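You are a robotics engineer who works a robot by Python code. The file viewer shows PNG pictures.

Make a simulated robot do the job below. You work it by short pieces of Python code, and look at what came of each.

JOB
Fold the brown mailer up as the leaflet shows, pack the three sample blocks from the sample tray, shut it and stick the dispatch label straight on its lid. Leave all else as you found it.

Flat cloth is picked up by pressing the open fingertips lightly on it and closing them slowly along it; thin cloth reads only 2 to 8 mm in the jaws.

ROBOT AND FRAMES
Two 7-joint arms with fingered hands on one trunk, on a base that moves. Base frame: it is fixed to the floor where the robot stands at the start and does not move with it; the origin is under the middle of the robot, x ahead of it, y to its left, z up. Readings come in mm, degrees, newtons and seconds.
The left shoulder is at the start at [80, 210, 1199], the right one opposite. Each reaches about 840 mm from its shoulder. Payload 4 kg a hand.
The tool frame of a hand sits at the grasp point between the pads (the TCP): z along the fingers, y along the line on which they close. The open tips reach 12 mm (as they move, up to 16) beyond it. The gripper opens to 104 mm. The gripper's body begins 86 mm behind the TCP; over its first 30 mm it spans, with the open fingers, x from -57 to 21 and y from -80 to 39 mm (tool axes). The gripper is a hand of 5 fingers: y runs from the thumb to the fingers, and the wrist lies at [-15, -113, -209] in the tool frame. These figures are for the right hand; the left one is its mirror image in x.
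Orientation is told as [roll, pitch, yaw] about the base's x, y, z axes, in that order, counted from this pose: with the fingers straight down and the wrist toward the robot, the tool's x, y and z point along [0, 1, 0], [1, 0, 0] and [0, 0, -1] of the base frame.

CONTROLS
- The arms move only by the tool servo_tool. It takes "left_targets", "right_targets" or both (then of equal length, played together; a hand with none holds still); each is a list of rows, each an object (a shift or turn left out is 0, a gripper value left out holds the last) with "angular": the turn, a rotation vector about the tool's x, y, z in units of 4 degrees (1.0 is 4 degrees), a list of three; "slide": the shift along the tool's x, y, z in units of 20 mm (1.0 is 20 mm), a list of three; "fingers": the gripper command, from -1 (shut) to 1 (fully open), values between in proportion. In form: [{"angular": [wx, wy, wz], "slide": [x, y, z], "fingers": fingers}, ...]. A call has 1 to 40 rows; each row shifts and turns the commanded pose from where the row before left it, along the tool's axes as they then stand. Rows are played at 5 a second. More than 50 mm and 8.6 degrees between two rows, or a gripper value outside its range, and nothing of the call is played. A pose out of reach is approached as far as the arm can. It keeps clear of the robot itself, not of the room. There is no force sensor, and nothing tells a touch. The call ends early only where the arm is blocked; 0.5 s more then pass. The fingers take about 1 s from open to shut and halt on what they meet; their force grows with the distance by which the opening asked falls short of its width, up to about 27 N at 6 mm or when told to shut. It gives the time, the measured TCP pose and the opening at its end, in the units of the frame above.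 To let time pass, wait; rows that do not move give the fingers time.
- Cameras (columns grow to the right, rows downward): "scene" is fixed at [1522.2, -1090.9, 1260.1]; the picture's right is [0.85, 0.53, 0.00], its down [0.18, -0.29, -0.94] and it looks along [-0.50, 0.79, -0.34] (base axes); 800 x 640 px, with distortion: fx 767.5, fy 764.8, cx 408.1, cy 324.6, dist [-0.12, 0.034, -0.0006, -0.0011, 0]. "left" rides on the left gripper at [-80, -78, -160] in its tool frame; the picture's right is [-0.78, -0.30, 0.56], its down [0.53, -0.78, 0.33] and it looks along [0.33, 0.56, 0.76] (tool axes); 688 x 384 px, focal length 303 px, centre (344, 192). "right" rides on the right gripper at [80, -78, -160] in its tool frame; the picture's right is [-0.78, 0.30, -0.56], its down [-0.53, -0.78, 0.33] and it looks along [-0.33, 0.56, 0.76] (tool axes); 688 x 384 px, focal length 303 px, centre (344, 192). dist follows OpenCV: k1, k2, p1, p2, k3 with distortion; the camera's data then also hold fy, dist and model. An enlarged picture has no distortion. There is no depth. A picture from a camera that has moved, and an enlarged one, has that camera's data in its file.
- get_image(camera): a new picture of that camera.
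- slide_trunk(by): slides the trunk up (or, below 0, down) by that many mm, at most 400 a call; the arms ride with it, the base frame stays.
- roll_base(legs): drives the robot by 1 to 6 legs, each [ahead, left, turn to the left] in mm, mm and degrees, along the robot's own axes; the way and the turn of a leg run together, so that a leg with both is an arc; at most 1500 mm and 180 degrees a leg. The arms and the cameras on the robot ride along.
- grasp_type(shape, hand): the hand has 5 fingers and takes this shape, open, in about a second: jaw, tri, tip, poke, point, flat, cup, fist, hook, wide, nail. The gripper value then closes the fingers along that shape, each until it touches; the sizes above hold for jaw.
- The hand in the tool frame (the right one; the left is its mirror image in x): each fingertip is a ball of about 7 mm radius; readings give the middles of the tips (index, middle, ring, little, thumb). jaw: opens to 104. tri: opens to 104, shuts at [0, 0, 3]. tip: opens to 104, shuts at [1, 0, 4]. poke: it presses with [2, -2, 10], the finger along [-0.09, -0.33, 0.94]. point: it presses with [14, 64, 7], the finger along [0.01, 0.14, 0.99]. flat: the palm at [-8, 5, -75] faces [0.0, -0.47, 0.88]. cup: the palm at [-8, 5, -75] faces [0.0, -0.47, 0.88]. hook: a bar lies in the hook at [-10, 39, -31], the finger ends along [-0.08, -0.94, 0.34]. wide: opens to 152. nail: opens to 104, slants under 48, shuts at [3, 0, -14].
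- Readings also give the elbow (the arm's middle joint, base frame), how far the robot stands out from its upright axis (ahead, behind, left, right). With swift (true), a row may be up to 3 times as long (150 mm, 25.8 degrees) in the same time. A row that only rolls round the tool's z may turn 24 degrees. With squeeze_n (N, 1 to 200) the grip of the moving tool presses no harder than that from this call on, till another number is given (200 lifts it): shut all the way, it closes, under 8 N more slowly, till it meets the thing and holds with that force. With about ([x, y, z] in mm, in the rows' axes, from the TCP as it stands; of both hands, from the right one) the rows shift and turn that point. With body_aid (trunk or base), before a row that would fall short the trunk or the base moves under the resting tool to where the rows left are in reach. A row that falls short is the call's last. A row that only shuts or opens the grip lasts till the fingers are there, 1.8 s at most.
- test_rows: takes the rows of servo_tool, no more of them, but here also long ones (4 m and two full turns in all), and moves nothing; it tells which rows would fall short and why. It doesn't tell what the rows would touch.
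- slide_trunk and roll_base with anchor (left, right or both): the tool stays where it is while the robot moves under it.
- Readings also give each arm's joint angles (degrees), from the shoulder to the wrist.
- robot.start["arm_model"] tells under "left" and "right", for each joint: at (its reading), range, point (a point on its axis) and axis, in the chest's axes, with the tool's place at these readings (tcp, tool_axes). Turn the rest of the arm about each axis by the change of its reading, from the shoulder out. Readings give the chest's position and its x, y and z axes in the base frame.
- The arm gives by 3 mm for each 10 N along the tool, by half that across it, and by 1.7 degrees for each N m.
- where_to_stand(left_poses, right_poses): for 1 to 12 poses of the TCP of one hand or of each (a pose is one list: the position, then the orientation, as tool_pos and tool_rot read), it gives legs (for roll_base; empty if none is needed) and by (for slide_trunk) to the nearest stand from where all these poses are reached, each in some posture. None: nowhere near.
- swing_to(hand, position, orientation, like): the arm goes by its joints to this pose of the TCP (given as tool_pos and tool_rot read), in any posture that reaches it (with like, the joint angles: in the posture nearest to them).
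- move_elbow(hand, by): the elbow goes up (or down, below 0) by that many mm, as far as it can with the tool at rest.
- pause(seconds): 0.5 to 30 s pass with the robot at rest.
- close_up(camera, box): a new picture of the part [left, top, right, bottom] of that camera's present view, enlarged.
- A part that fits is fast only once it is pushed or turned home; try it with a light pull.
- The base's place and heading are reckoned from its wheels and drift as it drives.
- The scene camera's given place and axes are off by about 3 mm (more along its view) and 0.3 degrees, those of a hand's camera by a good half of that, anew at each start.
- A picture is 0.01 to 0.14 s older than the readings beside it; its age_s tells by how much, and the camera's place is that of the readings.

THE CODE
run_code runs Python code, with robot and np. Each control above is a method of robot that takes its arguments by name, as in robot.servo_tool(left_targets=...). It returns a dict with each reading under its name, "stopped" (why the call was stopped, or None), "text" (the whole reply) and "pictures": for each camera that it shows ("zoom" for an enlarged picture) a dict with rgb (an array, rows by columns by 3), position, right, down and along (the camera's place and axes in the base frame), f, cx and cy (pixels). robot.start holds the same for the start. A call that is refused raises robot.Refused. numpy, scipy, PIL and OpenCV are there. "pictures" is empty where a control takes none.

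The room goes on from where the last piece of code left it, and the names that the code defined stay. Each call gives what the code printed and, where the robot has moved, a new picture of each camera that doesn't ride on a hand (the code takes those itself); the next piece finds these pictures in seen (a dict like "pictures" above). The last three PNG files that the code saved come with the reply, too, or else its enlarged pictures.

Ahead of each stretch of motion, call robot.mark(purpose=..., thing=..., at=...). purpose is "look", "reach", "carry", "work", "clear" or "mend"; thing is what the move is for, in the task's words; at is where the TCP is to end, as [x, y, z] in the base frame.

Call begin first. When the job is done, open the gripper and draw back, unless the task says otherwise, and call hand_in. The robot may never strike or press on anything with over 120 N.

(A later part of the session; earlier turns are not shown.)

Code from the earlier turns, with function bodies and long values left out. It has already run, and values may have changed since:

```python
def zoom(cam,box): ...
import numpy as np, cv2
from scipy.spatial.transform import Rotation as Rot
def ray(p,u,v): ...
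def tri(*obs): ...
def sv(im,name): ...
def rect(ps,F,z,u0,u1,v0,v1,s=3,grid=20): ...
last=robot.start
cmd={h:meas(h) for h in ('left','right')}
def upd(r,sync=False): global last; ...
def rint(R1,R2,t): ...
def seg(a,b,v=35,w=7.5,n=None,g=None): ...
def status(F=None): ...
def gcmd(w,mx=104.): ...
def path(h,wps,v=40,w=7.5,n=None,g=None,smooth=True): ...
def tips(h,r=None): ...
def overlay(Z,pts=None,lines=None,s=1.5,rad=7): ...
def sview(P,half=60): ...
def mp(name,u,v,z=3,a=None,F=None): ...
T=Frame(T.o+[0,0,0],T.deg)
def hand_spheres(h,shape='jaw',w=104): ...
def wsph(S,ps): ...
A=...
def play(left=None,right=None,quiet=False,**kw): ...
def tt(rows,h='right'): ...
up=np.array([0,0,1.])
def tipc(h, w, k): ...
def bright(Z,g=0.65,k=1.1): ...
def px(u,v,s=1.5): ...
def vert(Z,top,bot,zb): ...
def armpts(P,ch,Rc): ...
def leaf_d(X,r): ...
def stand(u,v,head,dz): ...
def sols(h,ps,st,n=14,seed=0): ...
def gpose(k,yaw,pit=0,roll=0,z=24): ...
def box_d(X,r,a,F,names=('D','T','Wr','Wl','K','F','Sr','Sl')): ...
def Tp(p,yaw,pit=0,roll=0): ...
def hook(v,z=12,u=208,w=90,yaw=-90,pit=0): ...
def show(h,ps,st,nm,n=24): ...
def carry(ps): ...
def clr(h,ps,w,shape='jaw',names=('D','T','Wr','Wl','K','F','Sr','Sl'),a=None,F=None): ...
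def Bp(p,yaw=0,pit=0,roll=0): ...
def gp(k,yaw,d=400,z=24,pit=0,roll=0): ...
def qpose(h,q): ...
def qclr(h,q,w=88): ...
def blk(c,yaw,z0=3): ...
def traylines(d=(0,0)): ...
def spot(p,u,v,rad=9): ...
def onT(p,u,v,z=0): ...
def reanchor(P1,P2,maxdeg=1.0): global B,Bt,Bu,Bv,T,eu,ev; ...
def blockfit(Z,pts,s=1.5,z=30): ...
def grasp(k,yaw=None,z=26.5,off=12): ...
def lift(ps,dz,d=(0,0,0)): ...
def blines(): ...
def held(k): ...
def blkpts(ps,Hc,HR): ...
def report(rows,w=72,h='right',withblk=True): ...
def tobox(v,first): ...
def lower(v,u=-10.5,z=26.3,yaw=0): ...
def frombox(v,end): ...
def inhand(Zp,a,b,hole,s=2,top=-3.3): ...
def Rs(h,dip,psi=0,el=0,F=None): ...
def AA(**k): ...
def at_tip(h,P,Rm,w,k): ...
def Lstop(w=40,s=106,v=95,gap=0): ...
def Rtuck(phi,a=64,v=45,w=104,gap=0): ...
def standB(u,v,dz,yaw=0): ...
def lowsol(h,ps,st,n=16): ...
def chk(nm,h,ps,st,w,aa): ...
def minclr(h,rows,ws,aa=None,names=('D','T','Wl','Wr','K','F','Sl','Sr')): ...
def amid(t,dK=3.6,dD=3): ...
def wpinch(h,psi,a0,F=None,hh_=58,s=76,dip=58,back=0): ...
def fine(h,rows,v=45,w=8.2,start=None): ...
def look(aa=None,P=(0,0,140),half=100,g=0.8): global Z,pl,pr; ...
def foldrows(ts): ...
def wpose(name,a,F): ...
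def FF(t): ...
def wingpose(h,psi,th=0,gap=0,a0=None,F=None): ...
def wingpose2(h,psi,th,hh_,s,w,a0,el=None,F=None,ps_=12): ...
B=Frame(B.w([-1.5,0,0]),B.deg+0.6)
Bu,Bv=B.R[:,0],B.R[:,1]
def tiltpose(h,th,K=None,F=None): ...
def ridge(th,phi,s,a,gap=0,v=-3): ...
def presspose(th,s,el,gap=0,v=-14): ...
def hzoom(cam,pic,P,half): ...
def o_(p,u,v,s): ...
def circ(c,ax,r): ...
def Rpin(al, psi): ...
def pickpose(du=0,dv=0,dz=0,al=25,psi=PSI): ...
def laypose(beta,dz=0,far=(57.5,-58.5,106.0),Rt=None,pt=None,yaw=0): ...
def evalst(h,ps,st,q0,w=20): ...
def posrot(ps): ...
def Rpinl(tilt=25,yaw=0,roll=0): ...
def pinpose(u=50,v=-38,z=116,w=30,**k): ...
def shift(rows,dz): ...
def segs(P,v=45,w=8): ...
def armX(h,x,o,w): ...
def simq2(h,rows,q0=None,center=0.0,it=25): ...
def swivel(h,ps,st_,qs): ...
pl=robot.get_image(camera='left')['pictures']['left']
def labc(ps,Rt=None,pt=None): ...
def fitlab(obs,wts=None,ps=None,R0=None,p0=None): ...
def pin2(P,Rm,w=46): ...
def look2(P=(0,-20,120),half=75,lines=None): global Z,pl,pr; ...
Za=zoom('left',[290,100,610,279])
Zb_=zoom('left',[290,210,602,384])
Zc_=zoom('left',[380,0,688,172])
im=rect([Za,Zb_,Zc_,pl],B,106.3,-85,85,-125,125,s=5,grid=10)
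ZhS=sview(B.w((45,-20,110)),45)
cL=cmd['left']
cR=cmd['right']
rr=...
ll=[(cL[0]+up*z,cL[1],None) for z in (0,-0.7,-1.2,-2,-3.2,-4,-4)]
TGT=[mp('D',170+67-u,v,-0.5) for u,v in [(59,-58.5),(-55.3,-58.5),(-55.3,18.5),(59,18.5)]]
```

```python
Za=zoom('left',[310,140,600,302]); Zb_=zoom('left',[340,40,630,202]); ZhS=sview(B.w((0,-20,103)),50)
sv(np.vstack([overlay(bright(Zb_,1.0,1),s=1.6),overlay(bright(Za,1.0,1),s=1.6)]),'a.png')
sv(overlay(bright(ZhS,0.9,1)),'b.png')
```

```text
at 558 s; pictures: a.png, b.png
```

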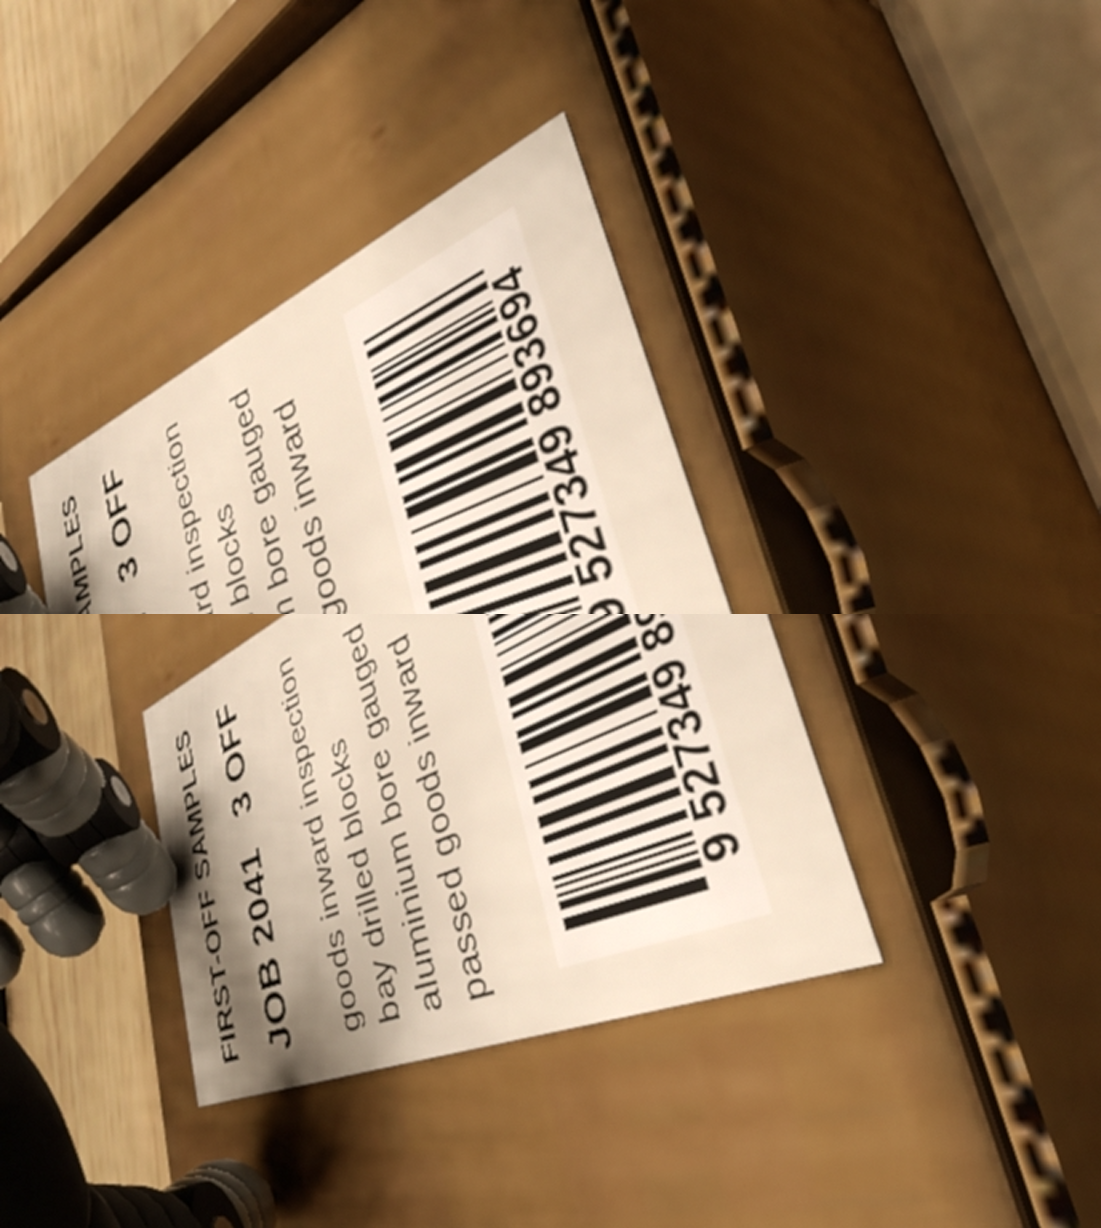

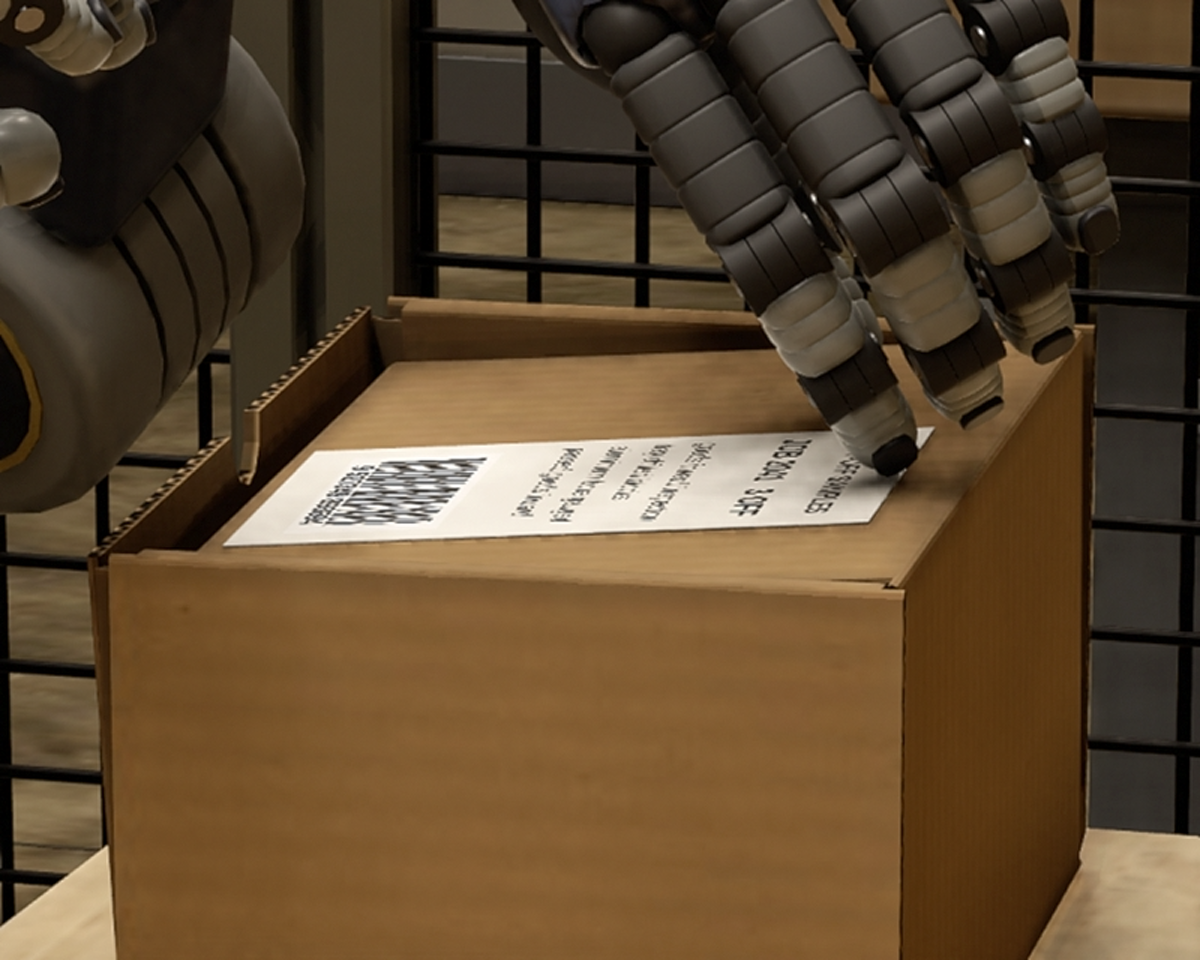

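```python
cor={'nr':(o_(Zb_,565,112,1.6),o_(ZhS,223,545,1.5)),'fr':(o_(Zb_,29,476,1.6),o_(ZhS,869,522,1.5)),'nl':(o_(Za,883,962-614,1.6),o_(ZhS,316,451,1.5)),'fl':(o_(Za,198,1107-614,1.6),o_(ZhS,934,427,1.5))}
C={}
for k,o in cor.items():
    X,e=tri(*o); C[k]=B.l(X); print(k,C[k].round(1),e)
a,b,c_=C['nr'],C['fr'],C['nl']; n=np.cross((C['fr']+C['fl']-C['nr']-C['nl']),(C['nl']+C['fl']-C['nr']-C['fr'])); n/=np.linalg.norm(n); c0=sum(C.values())/4
print('centre',c0.round(1),'normal',n.round(3),'yaw',np.degrees(np.arctan2(*(C['fr']+C['fl']-C['nr']-C['nl'])[[1,0]])).round(2))
def onlid(p,u,v,s):
    o,d=ray(p,*px(u,v,s)); o=B.l(o); d=B.R.T@d; t=((c0-0.7*n-o)@n)/(d@n); return (o+d*t).round(1)
print('front edge',onlid(Zb_,580,0,1.6),onlid(Zb_,742,455,1.6),onlid(Za,905,850-614,1.6),onlid(Za,1026,613,1.6))
print('back edge',onlid(Za,100,0,1.6),onlid(Za,168,1180-614,1.6))
print('right edge',onlid(Zb_,2,317,1.6),onlid(Zb_,362,1,1.6))
print('scene lid corners',onlid(ZhS,393,363,1.5),onlid(ZhS,1079,335,1.5),onlid(ZhS,890,583,1.5))
```

```text
nr [-59.1 -58.4  97.4] [0.2, 0.2]
fr [ 54.8 -56.9 106.4] [0.1, 0.1]
nl [-60.4  17.3  97.4] [0.2, 0.2]
fl [ 53.2  19.4 106.5] [0.1, 0.1]
centre [ -2.9 -19.6 101.9] normal [-0.1 -0.   1. ] yaw 0.92
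front edge [-64.3 -71.3  96.3] [-65.6 -10.6  96.3] [-65.3   6.8  96.3] [-65.1  42.9  96.4]
back edge [ 65.7 -83.7 106.6] [ 66.   31.2 106.8]
right edge [ 57.6 -94.1 105.9] [-37.  -94.7  98.4]
scene lid corners [-64.4  98.   96.6] [ 66.8 100.2 107. ] [  66.2 -100.5  106.6]
at 558 s; pictures: none, as the robot has not moved
```

```python
cL=cmd['left']
ll=[(cL[0]+B.R@np.array(d),cL[1],None) for d in [(1.7,-0.5,0.5),(3.5,-1,0.8)]]
robot.mark(purpose='work',thing='dispatch label (ease it to the middle of the lid)',at=[float(x) for x in ll[-1][0]])
r=play(left=ll)
print(B.l(tips('left')).round(1))
ZhS0=ZhS; ZhS=sview(B.w((0,-20,103)),50)
sv(overlay(bright(ZhS,0.9,1),lines=[[B.w(C[k]) for k in ('nr','fr','fl','nl')]]),'b.png')
```

```text
left tcp [ 45.    5.2 122.5] err [-1.7 -2.2  3.5] aerr 0.5 w 45.4 jaw q [  8.  47. -41. 105.  30. -91. -29.] elb [-176.  258.   90.]
right tcp [-83.6 -94.3 188.7] err [-1.   0.   1.6] aerr 0.1 w 17.6 jaw q [  94.   63. -143.  130.   67.   47.  -23.] elb [-422. -479.  184.]
[[ 51.1 -23.7 116.1]
 [ 66.  -18.7 124.8]
 [ 77.4 -15.8 135.7]
 [ 86.9 -14.  154. ]
 [ 34.4  35.1 119.8]]
at 559 s; pictures: scene, b.png
```

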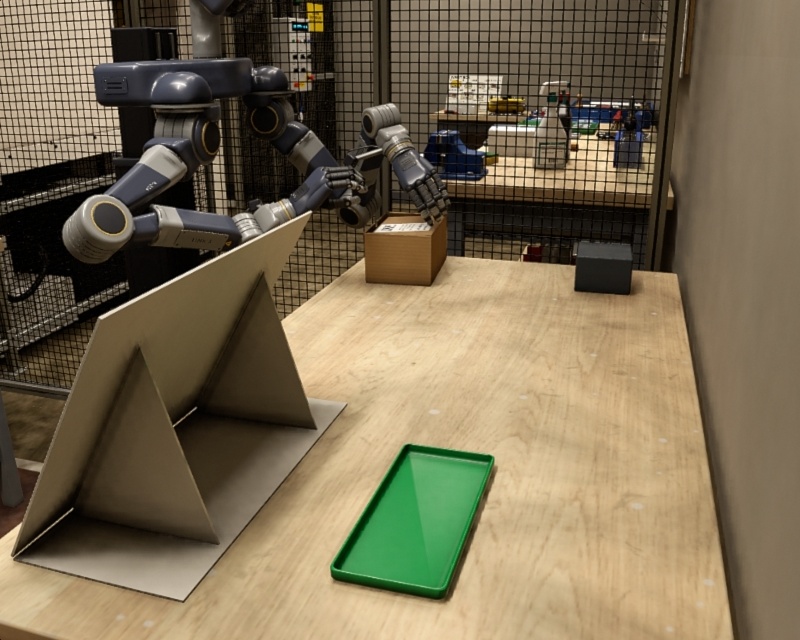

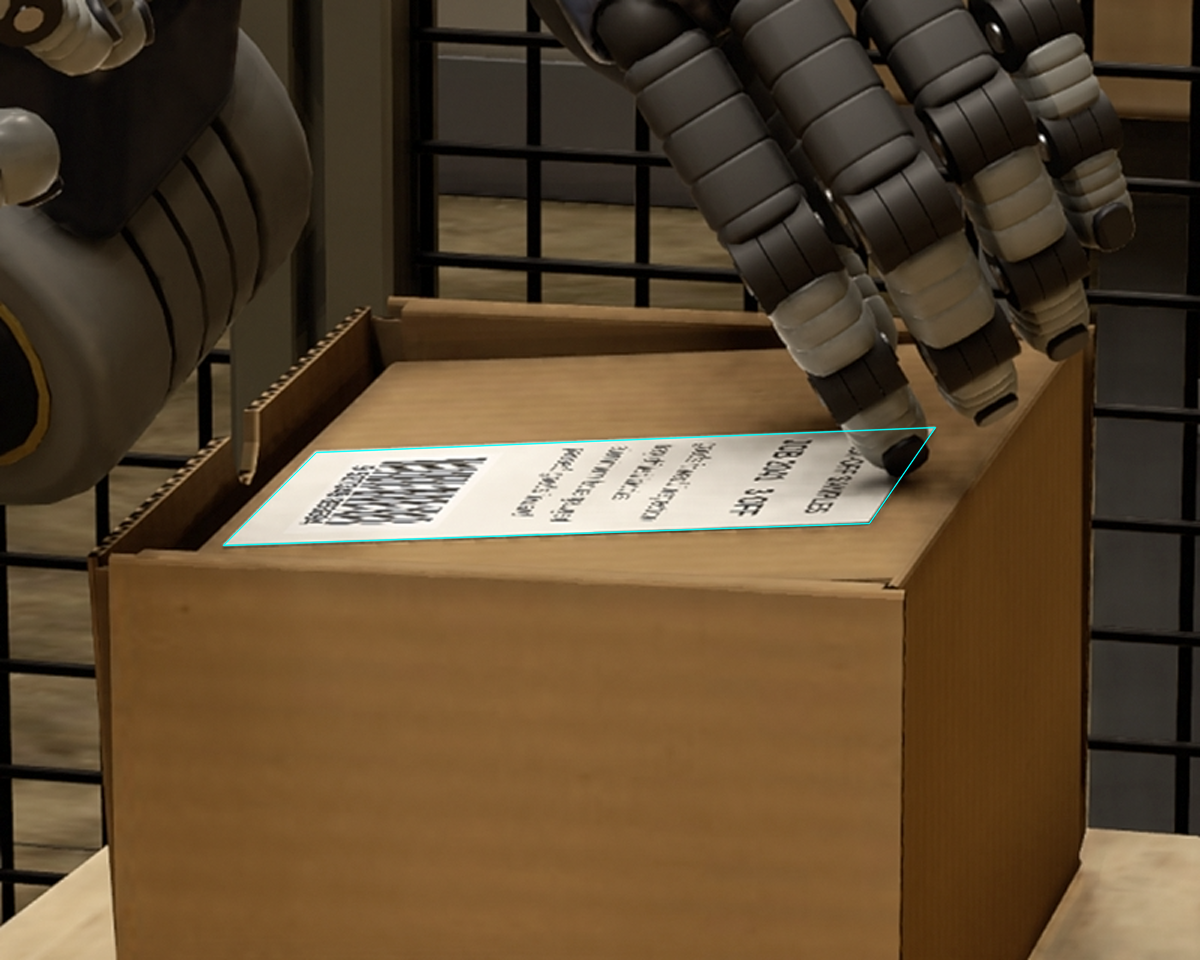

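```python
zl=lambda u:101.9+0.079*(u+2.9)
Rc_=cmd['left'][1]; Wp_=24
def two(Rm):
    i=B.R.T@Rm@tipc('left',Wp_,0); t=B.R.T@Rm@tipc('left',Wp_,4); return (t[2]-i[2])-0.079*(t[0]-i[0])
ax=Rc_[:,0]*1.0
from scipy.optimize import brentq
a_=brentq(lambda a:two(Rot.from_rotvec(ax*np.radians(a)).as_matrix()@Rc_),-20,20); Rq=Rot.from_rotvec(ax*np.radians(a_)).as_matrix()@Rc_; print(a_)
def prs(u,v,h): return at_tip('left',B.w((u,v,zl(u)+9.5+h)),Rq,Wp_,0)
PTS=[(34,-44),(-2,-22),(-38,-42)]
cL=cmd['left']
ll=[(cL[0]+up*10-Bu*3,rint(cL[1],Rq,0.5),gcmd(Wp_))]
for u,v in PTS:
    ll+=[(*prs(u,v,7),None),(*prs(u,v,0.5),None),(*prs(u,v,-3),None),(*prs(u,v,-3),None),(*prs(u,v,-3),None),(*prs(u-3,v,7),None)]
ll=ll[:-1]
for u,v in PTS:
    ps=prs(u,v,0); print([B.l(ps[0]+ps[1]@tipc('left',Wp_,k)).round(1).tolist() for k in (0,1,4)])
cR=cmd['right']; Rend=(B.w((-50,-200,235)),B.R@Rpin(35,20))
rr=path('right',[Rend],n=6,g=1.0); rr+=[(rr[-1][0],rr[-1][1],None)]*(len(ll)-6)
print(len(ll),tt(ll,'left'),tt(rr))
sr=simq2('right',rr,center=0.03); sl=simq2('left',ll,center=0.01)
for a,b,oa,ob in zip(rr,ll,sr,sl):
    Xa,ra=armX('right',a,oa,104); Xb,rb=armX('left',b,ob,Wp_)
    d=(np.linalg.norm(Xa[:,None]-Xb[None],axis=2)-ra[:,None]-rb[None]).min()
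    Q=T.l(Xb); dt=(np.where(Q[:,0]>-201,Q[:,2],np.hypot(Q[:,0]+201,np.maximum(Q[:,2],0)))-rb).min()
    print(oa[0].round(),'Relb',T.l(oa[2][3]).round(),'leaf %d'%leaf_d(Xa,ra),'Lelb',T.l(ob[2][3]).round(),ob[0][5].round(),'arms %d'%d,'L F/S %d tab %d'%(box_d(Xb,rb,A,B,names=('F','Sl','Sr')),dt))
```

```text
-6.382105907966884
[[34.0, -44.0, 114.3], [48.5, -38.6, 121.5], [26.9, -5.2, 113.8]]
[[-2.0, -22.0, 111.5], [12.5, -16.6, 118.7], [-9.1, 16.8, 110.9]]
[[-38.0, -42.0, 108.6], [-23.5, -36.6, 115.8], [-45.1, -3.2, 108.1]]
18 every row is in reach every row is in reach
[  95.   69. -140.  133.   75.   45.  -27.] Relb [-458. -254.  213.] leaf 327 Lelb [-275.  513.   88.] -89.0 arms 88 L F/S 71 tab 59
[  96.   75. -136.  136.   84.   42.  -30.] Relb [-464. -262.  243.] leaf 339 Lelb [-279.  503.   81.] -86.0 arms 73 L F/S 51 tab 57
[  97.   82. -131.  139.   93.   40.  -32.] Relb [-471. -267.  276.] leaf 351 Lelb [-283.  504.   78.] -85.0 arms 88 L F/S 48 tab 58
[  98.   89. -125.  141.  102.   38.  -34.] Relb [-479. -267.  311.] leaf 362 Lelb [-286.  505.   76.] -84.0 arms 103 L F/S 47 tab 59
[  99.   96. -119.  142.  111.   36.  -35.] Relb [-486. -263.  348.] leaf 372 Lelb [-285.  506.   77.] -84.0 arms 117 L F/S 47 tab 59
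[ 101.  104. -113.  142.  119.   33.  -35.] Relb [-495. -254.  385.] leaf 367 Lelb [-285.  506.   77.] -84.0 arms 132 L F/S 47 tab 59
[ 101.  104. -113.  142.  119.   33.  -35.] Relb [-496. -254.  384.] leaf 367 Lelb [-279.  507.   83.] -86.0 arms 126 L F/S 51 tab 58
[ 101.  104. -113.  142.  119.   33.  -35.] Relb [-496. -254.  384.] leaf 367 Lelb [-302.  516.   67.] -89.0 arms 147 L F/S 45 tab 65
[ 101.  104. -113.  142.  119.   33.  -35.] Relb [-496. -254.  383.] leaf 367 Lelb [-307.  517.   64.] -88.0 arms 150 L F/S 40 tab 68
[ 101.  103. -113.  142.  119.   33.  -35.] Relb [-496. -254.  383.] leaf 367 Lelb [-310.  518.   62.] -88.0 arms 152 L F/S 38 tab 70
[ 101.  103. -113.  142.  119.   33.  -35.] Relb [-496. -254.  383.] leaf 367 Lelb [-309.  518.   62.] -88.0 arms 152 L F/S 38 tab 70
[ 101.  103. -113.  142.  119.   33.  -35.] Relb [-496. -255.  383.] leaf 367 Lelb [-309.  519.   63.] -87.0 arms 152 L F/S 38 tab 70
[ 101.  103. -113.  142.  119.   33.  -35.] Relb [-496. -255.  383.] leaf 367 Lelb [-301.  520.   69.] -89.0 arms 147 L F/S 42 tab 66
[ 101.  103. -113.  142.  119.   33.  -35.] Relb [-496. -255.  382.] leaf 367 Lelb [-302.  509.   65.] -92.0 arms 130 L F/S 17 tab 65
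[ 101.  103. -113.  142.  119.   33.  -35.] Relb [-496. -255.  382.] leaf 367 Lelb [-308.  511.   61.] -90.0 arms 130 L F/S 12 tab 68
[ 101.  103. -113.  142.  119.   33.  -35.] Relb [-496. -255.  382.] leaf 367 Lelb [-311.  512.   59.] -90.0 arms 130 L F/S 9 tab 70
[ 101.  103. -113.  142.  119.   33.  -35.] Relb [-497. -255.  382.] leaf 367 Lelb [-311.  513.   60.] -90.0 arms 130 L F/S 9 tab 70
[ 101.  103. -113.  142.  119.   33.  -35.] Relb [-497. -255.  382.] leaf 367 Lelb [-311.  513.   60.] -90.0 arms 130 L F/S 9 tab 70
at 559 s; pictures: scene
```

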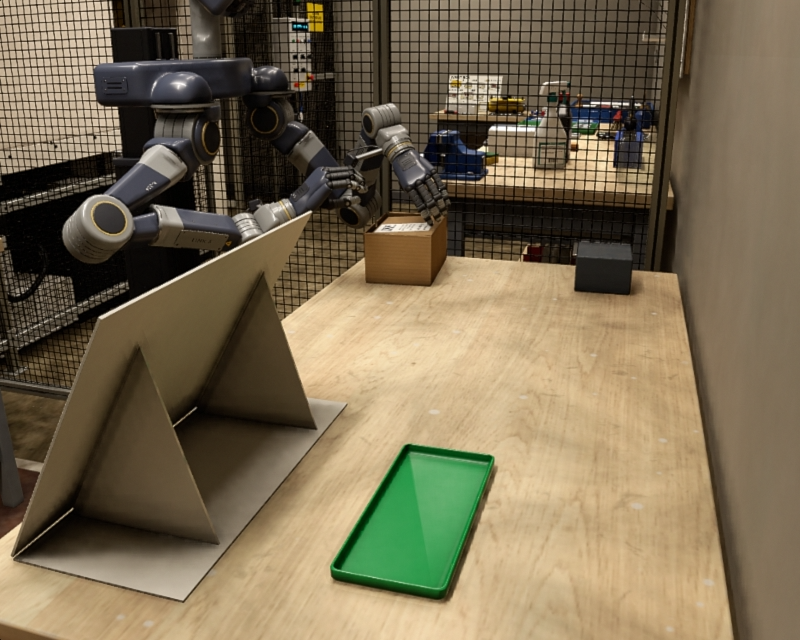

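```python
Xa,ra=wsph(hand_spheres('right','jaw',104),cmd['right'])
dm=min((np.linalg.norm(Xa[:,None]-wsph(hand_spheres('left','jaw',Wp_),b)[0][None],axis=2)-ra[:,None]-wsph(hand_spheres('left','jaw',Wp_),b)[1][None]).min() for b in ll); print('hands',dm)
l2=[(cL[0]+up*10-Bu*3,rint(cL[1],Rq,0.5),gcmd(Wp_))]
u,v=PTS[0]; l2+=[(*prs(u,v,8),None),(*prs(u,v,1),None),(*prs(u,v,-3),None),(*prs(u,v,-3),None),(*prs(u,v,-3),None),(*prs(u-2,v,9),None)]
u,v=PTS[1]; l2+=[(*prs(u,v,8),None),(*prs(u,v,1),None),(*prs(u,v,-2.5),None),(*prs(u,v,-2.5),None)]
cR=cmd['right']; r2=seg(cR,(cR[0]+B.R@np.array([10,-40,15.]),cR[1]),n=3,g=1.0); r2+=[(r2[-1][0],r2[-1][1],None)]*(len(l2)-3)
print(tt(r2),minclr('right',r2[:3],104))
robot.mark(purpose='work',thing='dispatch label (press it down on the lid)',at=[float(x) for x in l2[-1][0]])
r=play(left=l2,right=r2,squeeze_n=200)
print(B.l(tips('left')).round(1),T.l(np.array(last['left_elbow'])).round())
ZhS=sview(B.w((0,-20,103)),50)
sv(overlay(bright(ZhS,0.9,1),lines=[[B.w(C[k]) for k in ('nr','fr','fl','nl')]]),'b.png')
```

```text
hands 33.71022389135685
every row is in reach F29 F33 Sr40
left tcp [ -5.3  -3.3 115.6] err [-1. -1.  3.] aerr 0.5 w 24.1 jaw q [ 11.  37. -43. 117.  27. -89. -28.] elb [-222.  259.   55.]
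right tcp [ -74.4 -135.7  203.5] err [-1.8 -1.4  1.4] aerr 0.1 w 96.7 jaw q [  96.   74. -138.  129.   67.   50.  -11.] elb [-433. -492.  236.]
[[ -2.7 -22.5 111.3]
 [ 10.6 -17.4 119.6]
 [ 23.5 -13.1 130.7]
 [ 31.2 -10.8 148.7]
 [ -9.5  15.9 111.6]] [-312.  508.   55.]
at 562 s; pictures: scene, b.png
```

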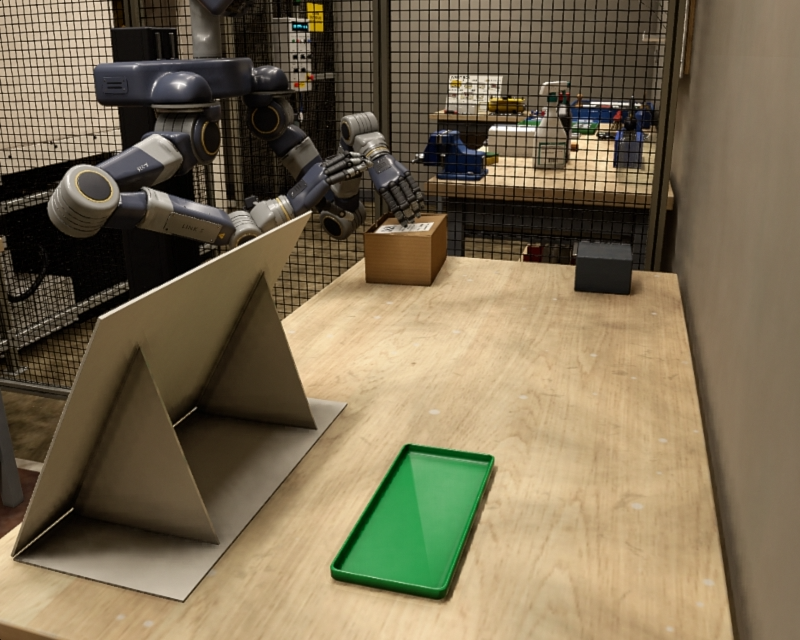

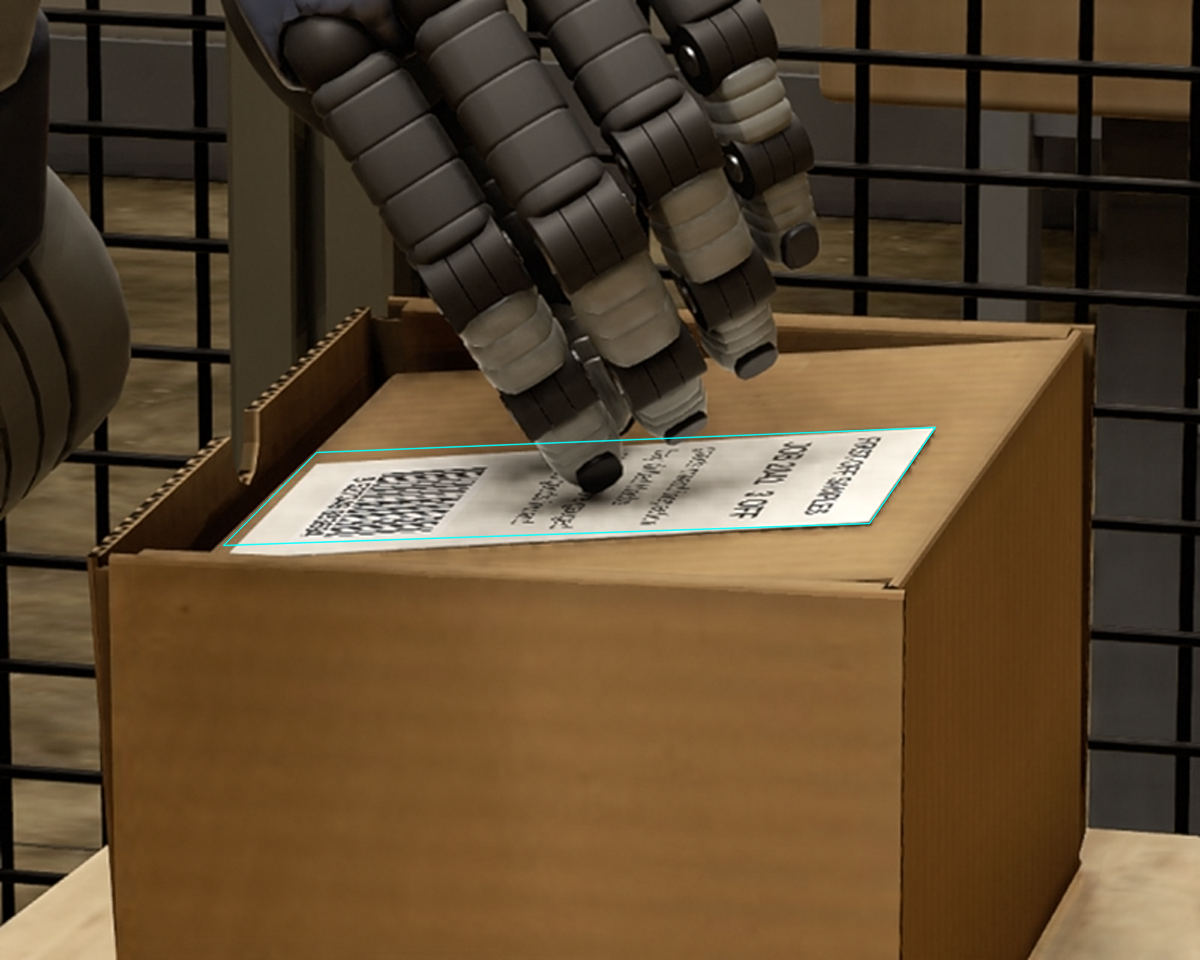

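```python
u,v=PTS[1]; l3=[(*prs(u-2,v,9),None)]
u,v=PTS[2]; l3+=[(*prs(u+2,v,8),None),(*prs(u,v,0),None),(*prs(u,v,-3.3),None),(*prs(u,v,-3.3),None),(*prs(u,v,-3.3),None)]
robot.mark(purpose='work',thing='dispatch label (press it down on the lid)',at=[float(x) for x in l3[-1][0]])
r=play(left=l3)
print(B.l(tips('left')).round(1),T.l(np.array(last['left_elbow'])).round())
Z1_=sview(B.w((0,-20,103)),50)
pe=prs(u,v,0)
l4=[(*prs(u,v,10),None),(pe[0]+B.R@np.array([6,8,38.]),pe[1],gcmd(60)),(pe[0]+B.R@np.array([12,22,68.]),pe[1],1.0)]
print([T.l(o[2][3]).round() for o in simq2('left',l4,center=0.03)],minclr('left',l4,[24,60,104]))
robot.mark(purpose='clear',thing='labelled mailer',at=[float(x) for x in l4[-1][0]])
r=play(left=l4)
print(T.l(np.array(last['left_elbow'])).round())
ZhS=sview(B.w((0,-20,103)),50)
L_=[[B.w(C[k]) for k in ('nr','fr','fl','nl')]]
sv(np.vstack([overlay(bright(Z1_,0.9,1),lines=L_)[250:700],overlay(bright(ZhS,0.9,1),lines=L_)[250:700]]),'b.png')
pl=robot.get_image(camera='left')['pictures']['left']; pr=robot.get_image(camera='right')['pictures']['right']
sv(np.vstack([overlay(bright(pl,0.9,1),s=1.5),overlay(bright(pr,0.9,1),s=1.5)]),'a.png')
```

```text
left tcp [-43.  -24.3 111.9] err [-2.7 -2.   3. ] aerr 0.3 w 25.5 jaw q [  7.  35. -46. 121.  22. -92. -23.] elb [-227.  248.   53.]
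right tcp [ -74.3 -135.9  203.4] err [-1.7 -1.6  1.3] aerr 0.3 w 96.7 jaw q [  96.   74. -138.  129.   67.   50.  -11.] elb [-435. -493.  235.]
[[-40.5 -43.5 107.4]
 [-27.1 -38.6 115.8]
 [-14.2 -34.4 126.8]
 [ -6.4 -32.2 144.8]
 [-47.4  -4.8 108.3]] [-317.  496.   53.]
[array([-306.,  498.,   61.]), array([-279.,  504.,   82.]), array([-256.,  515.,  107.])] D9 D35 D63
left tcp [-29.9  -1.6 181.5] err [-1.6 -1.3  1.3] aerr 0.3 w 91.1 jaw q [   5.   50.  -36.  120.   34. -103.  -20.] elb [-167.  247.   99.]
right tcp [ -74.  -135.7  203.4] err [-1.4 -1.4  1.3] aerr 0.3 w 96.7 jaw q [  96.   74. -138.  129.   67.   50.  -11.] elb [-435. -494.  237.]
[-257.  500.   99.]
at 568 s; pictures: scene, b.png, a.png
```

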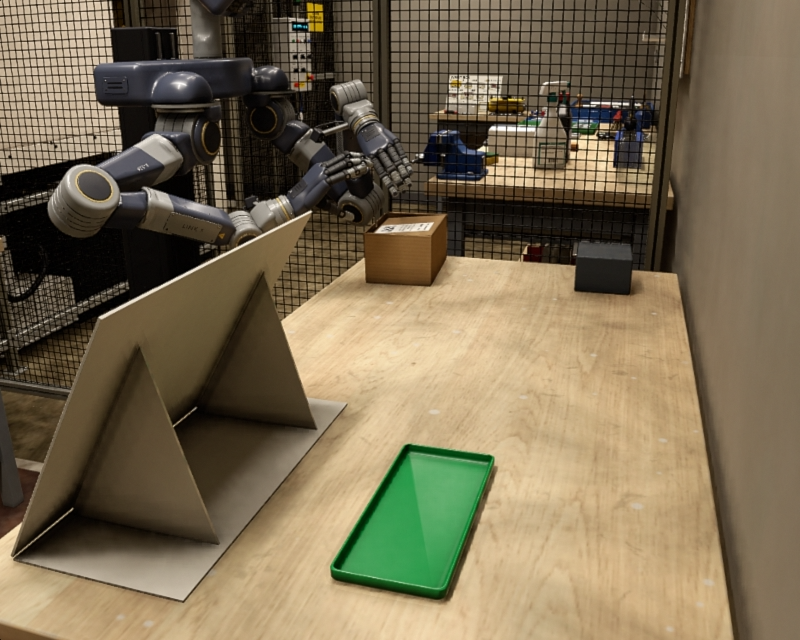

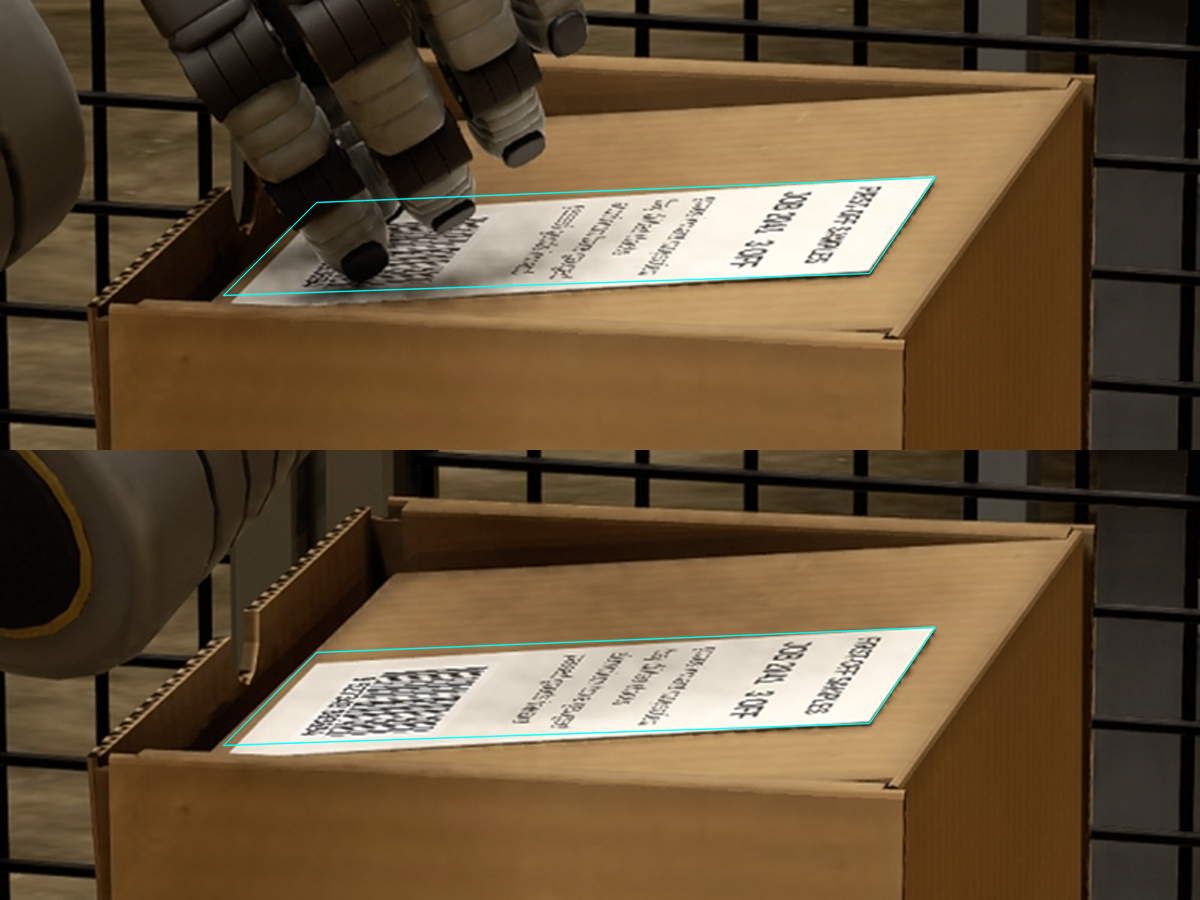

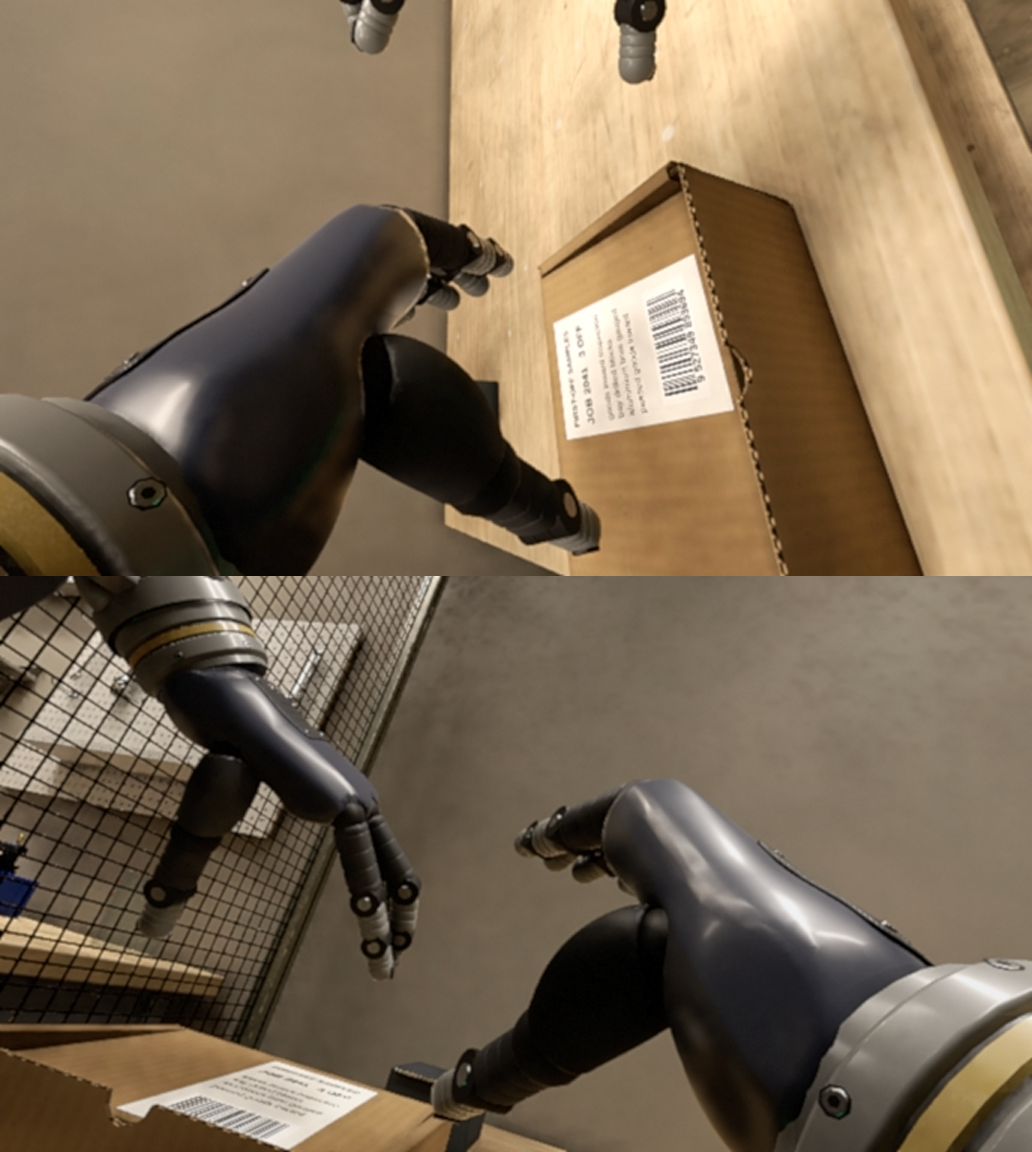

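```python
robot.mark(purpose='clear',thing='labelled mailer',at=[float(x) for x in (cmd['left'][0]+up*170)])
r=robot.slide_trunk(by=170); upd(r,sync=True); print(r['stopped']); status(T)
pl=robot.get_image(camera='left')['pictures']['left']; pr=robot.get_image(camera='right')['pictures']['right']
Za=hzoom('left',pl,B.w((0,0,90)),110)
im=rect([Za,pl],B,101,-100,95,-135,135,s=4,grid=0)
sv(bright({'rgb':im},0.9,1)['rgb'],'a.png')
ZhS=sview(B.w((0,0,60)),85); sv(overlay(bright(ZhS,0.85,1)),'b.png')
S_end=robot.get_image(camera='scene')['pictures']['scene']
sv(np.hstack([robot.start['pictures']['scene']['rgb'],S_end['rgb']]),'c.png')
```

```text
None
left tcp [-100.1  262.2  350.7] err [0. 0. 0.] aerr 0.0 w 96.6 jaw q [   6.   50.  -37.  120.   34. -103.  -20.] elb [-257.  502.  268.]
right tcp [-133.6  125.8  372. ] err [0. 0. 0.] aerr 0.0 w 96.7 jaw q [  96.   74. -138.  129.   67.   50.  -11.] elb [-466. -258.  405.]
at 574 s; pictures: scene, a.png, b.png, c.png
```

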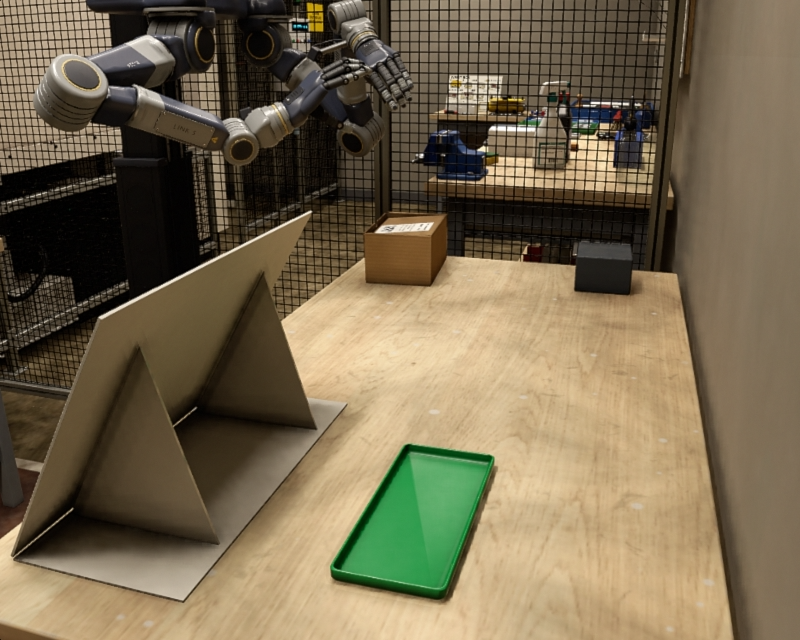

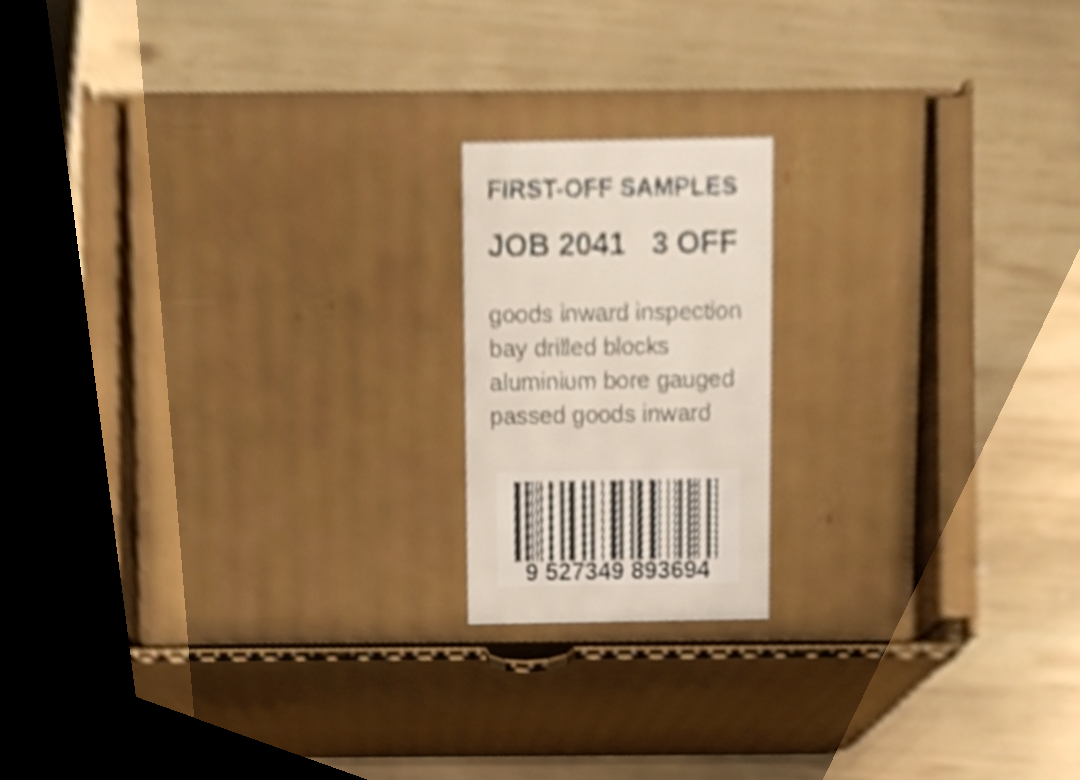

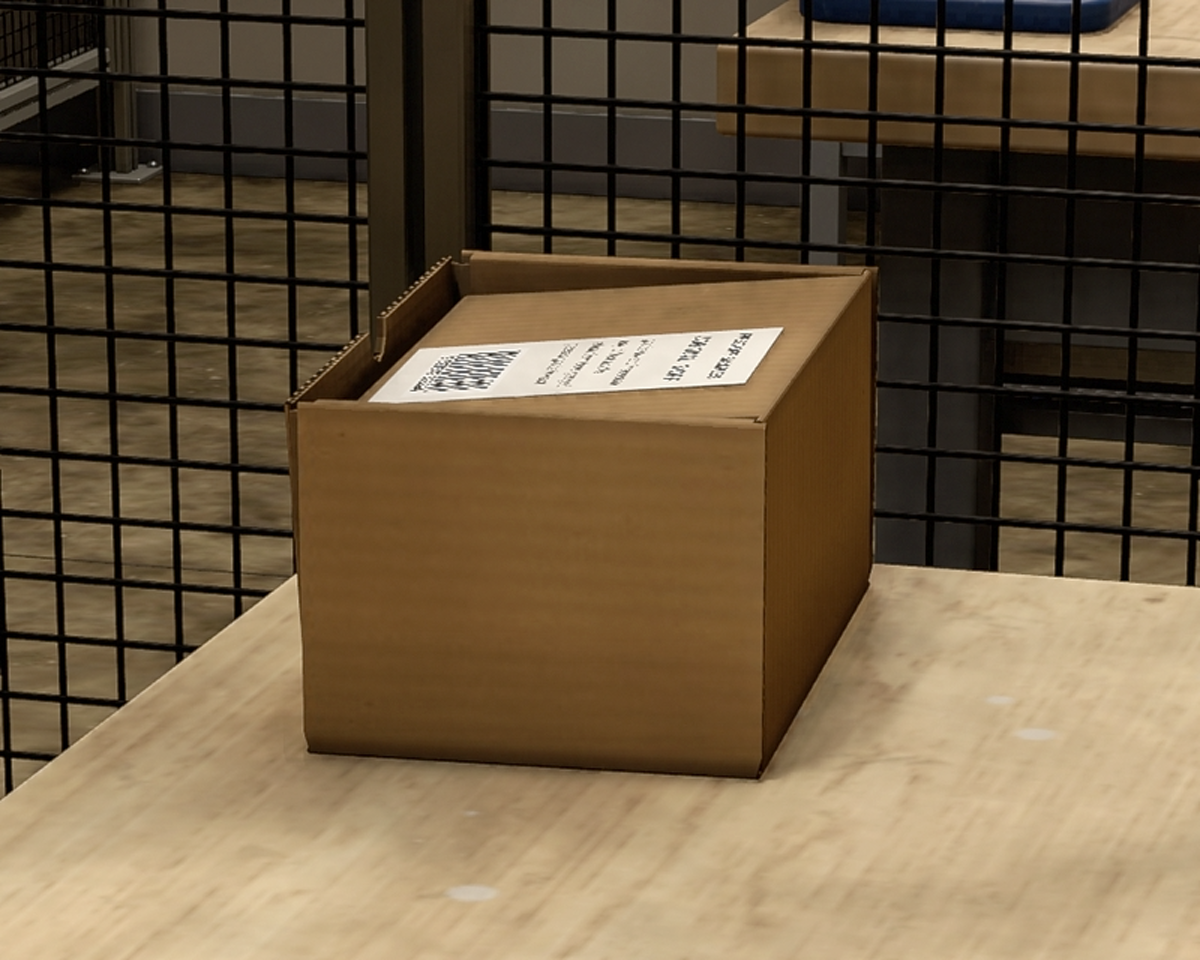

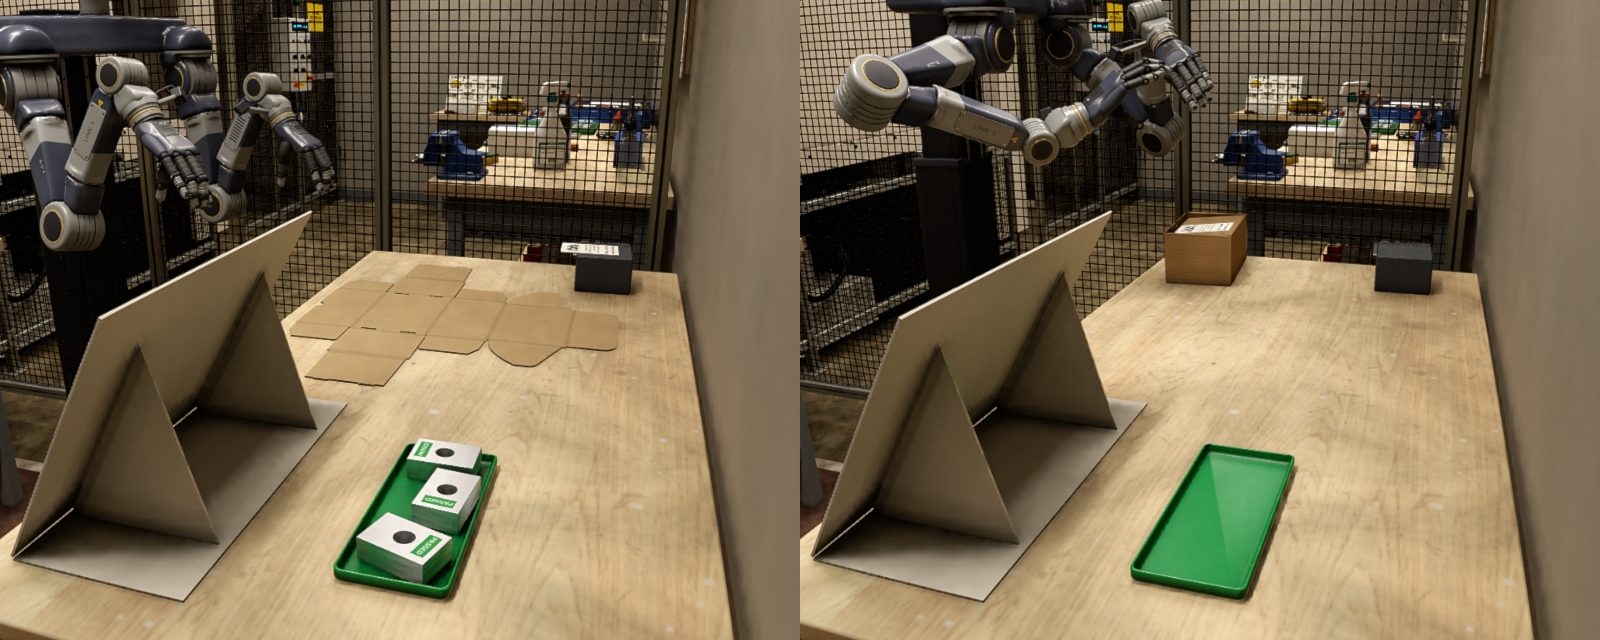

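Request:
hand_in()

```text
Handed in.
```

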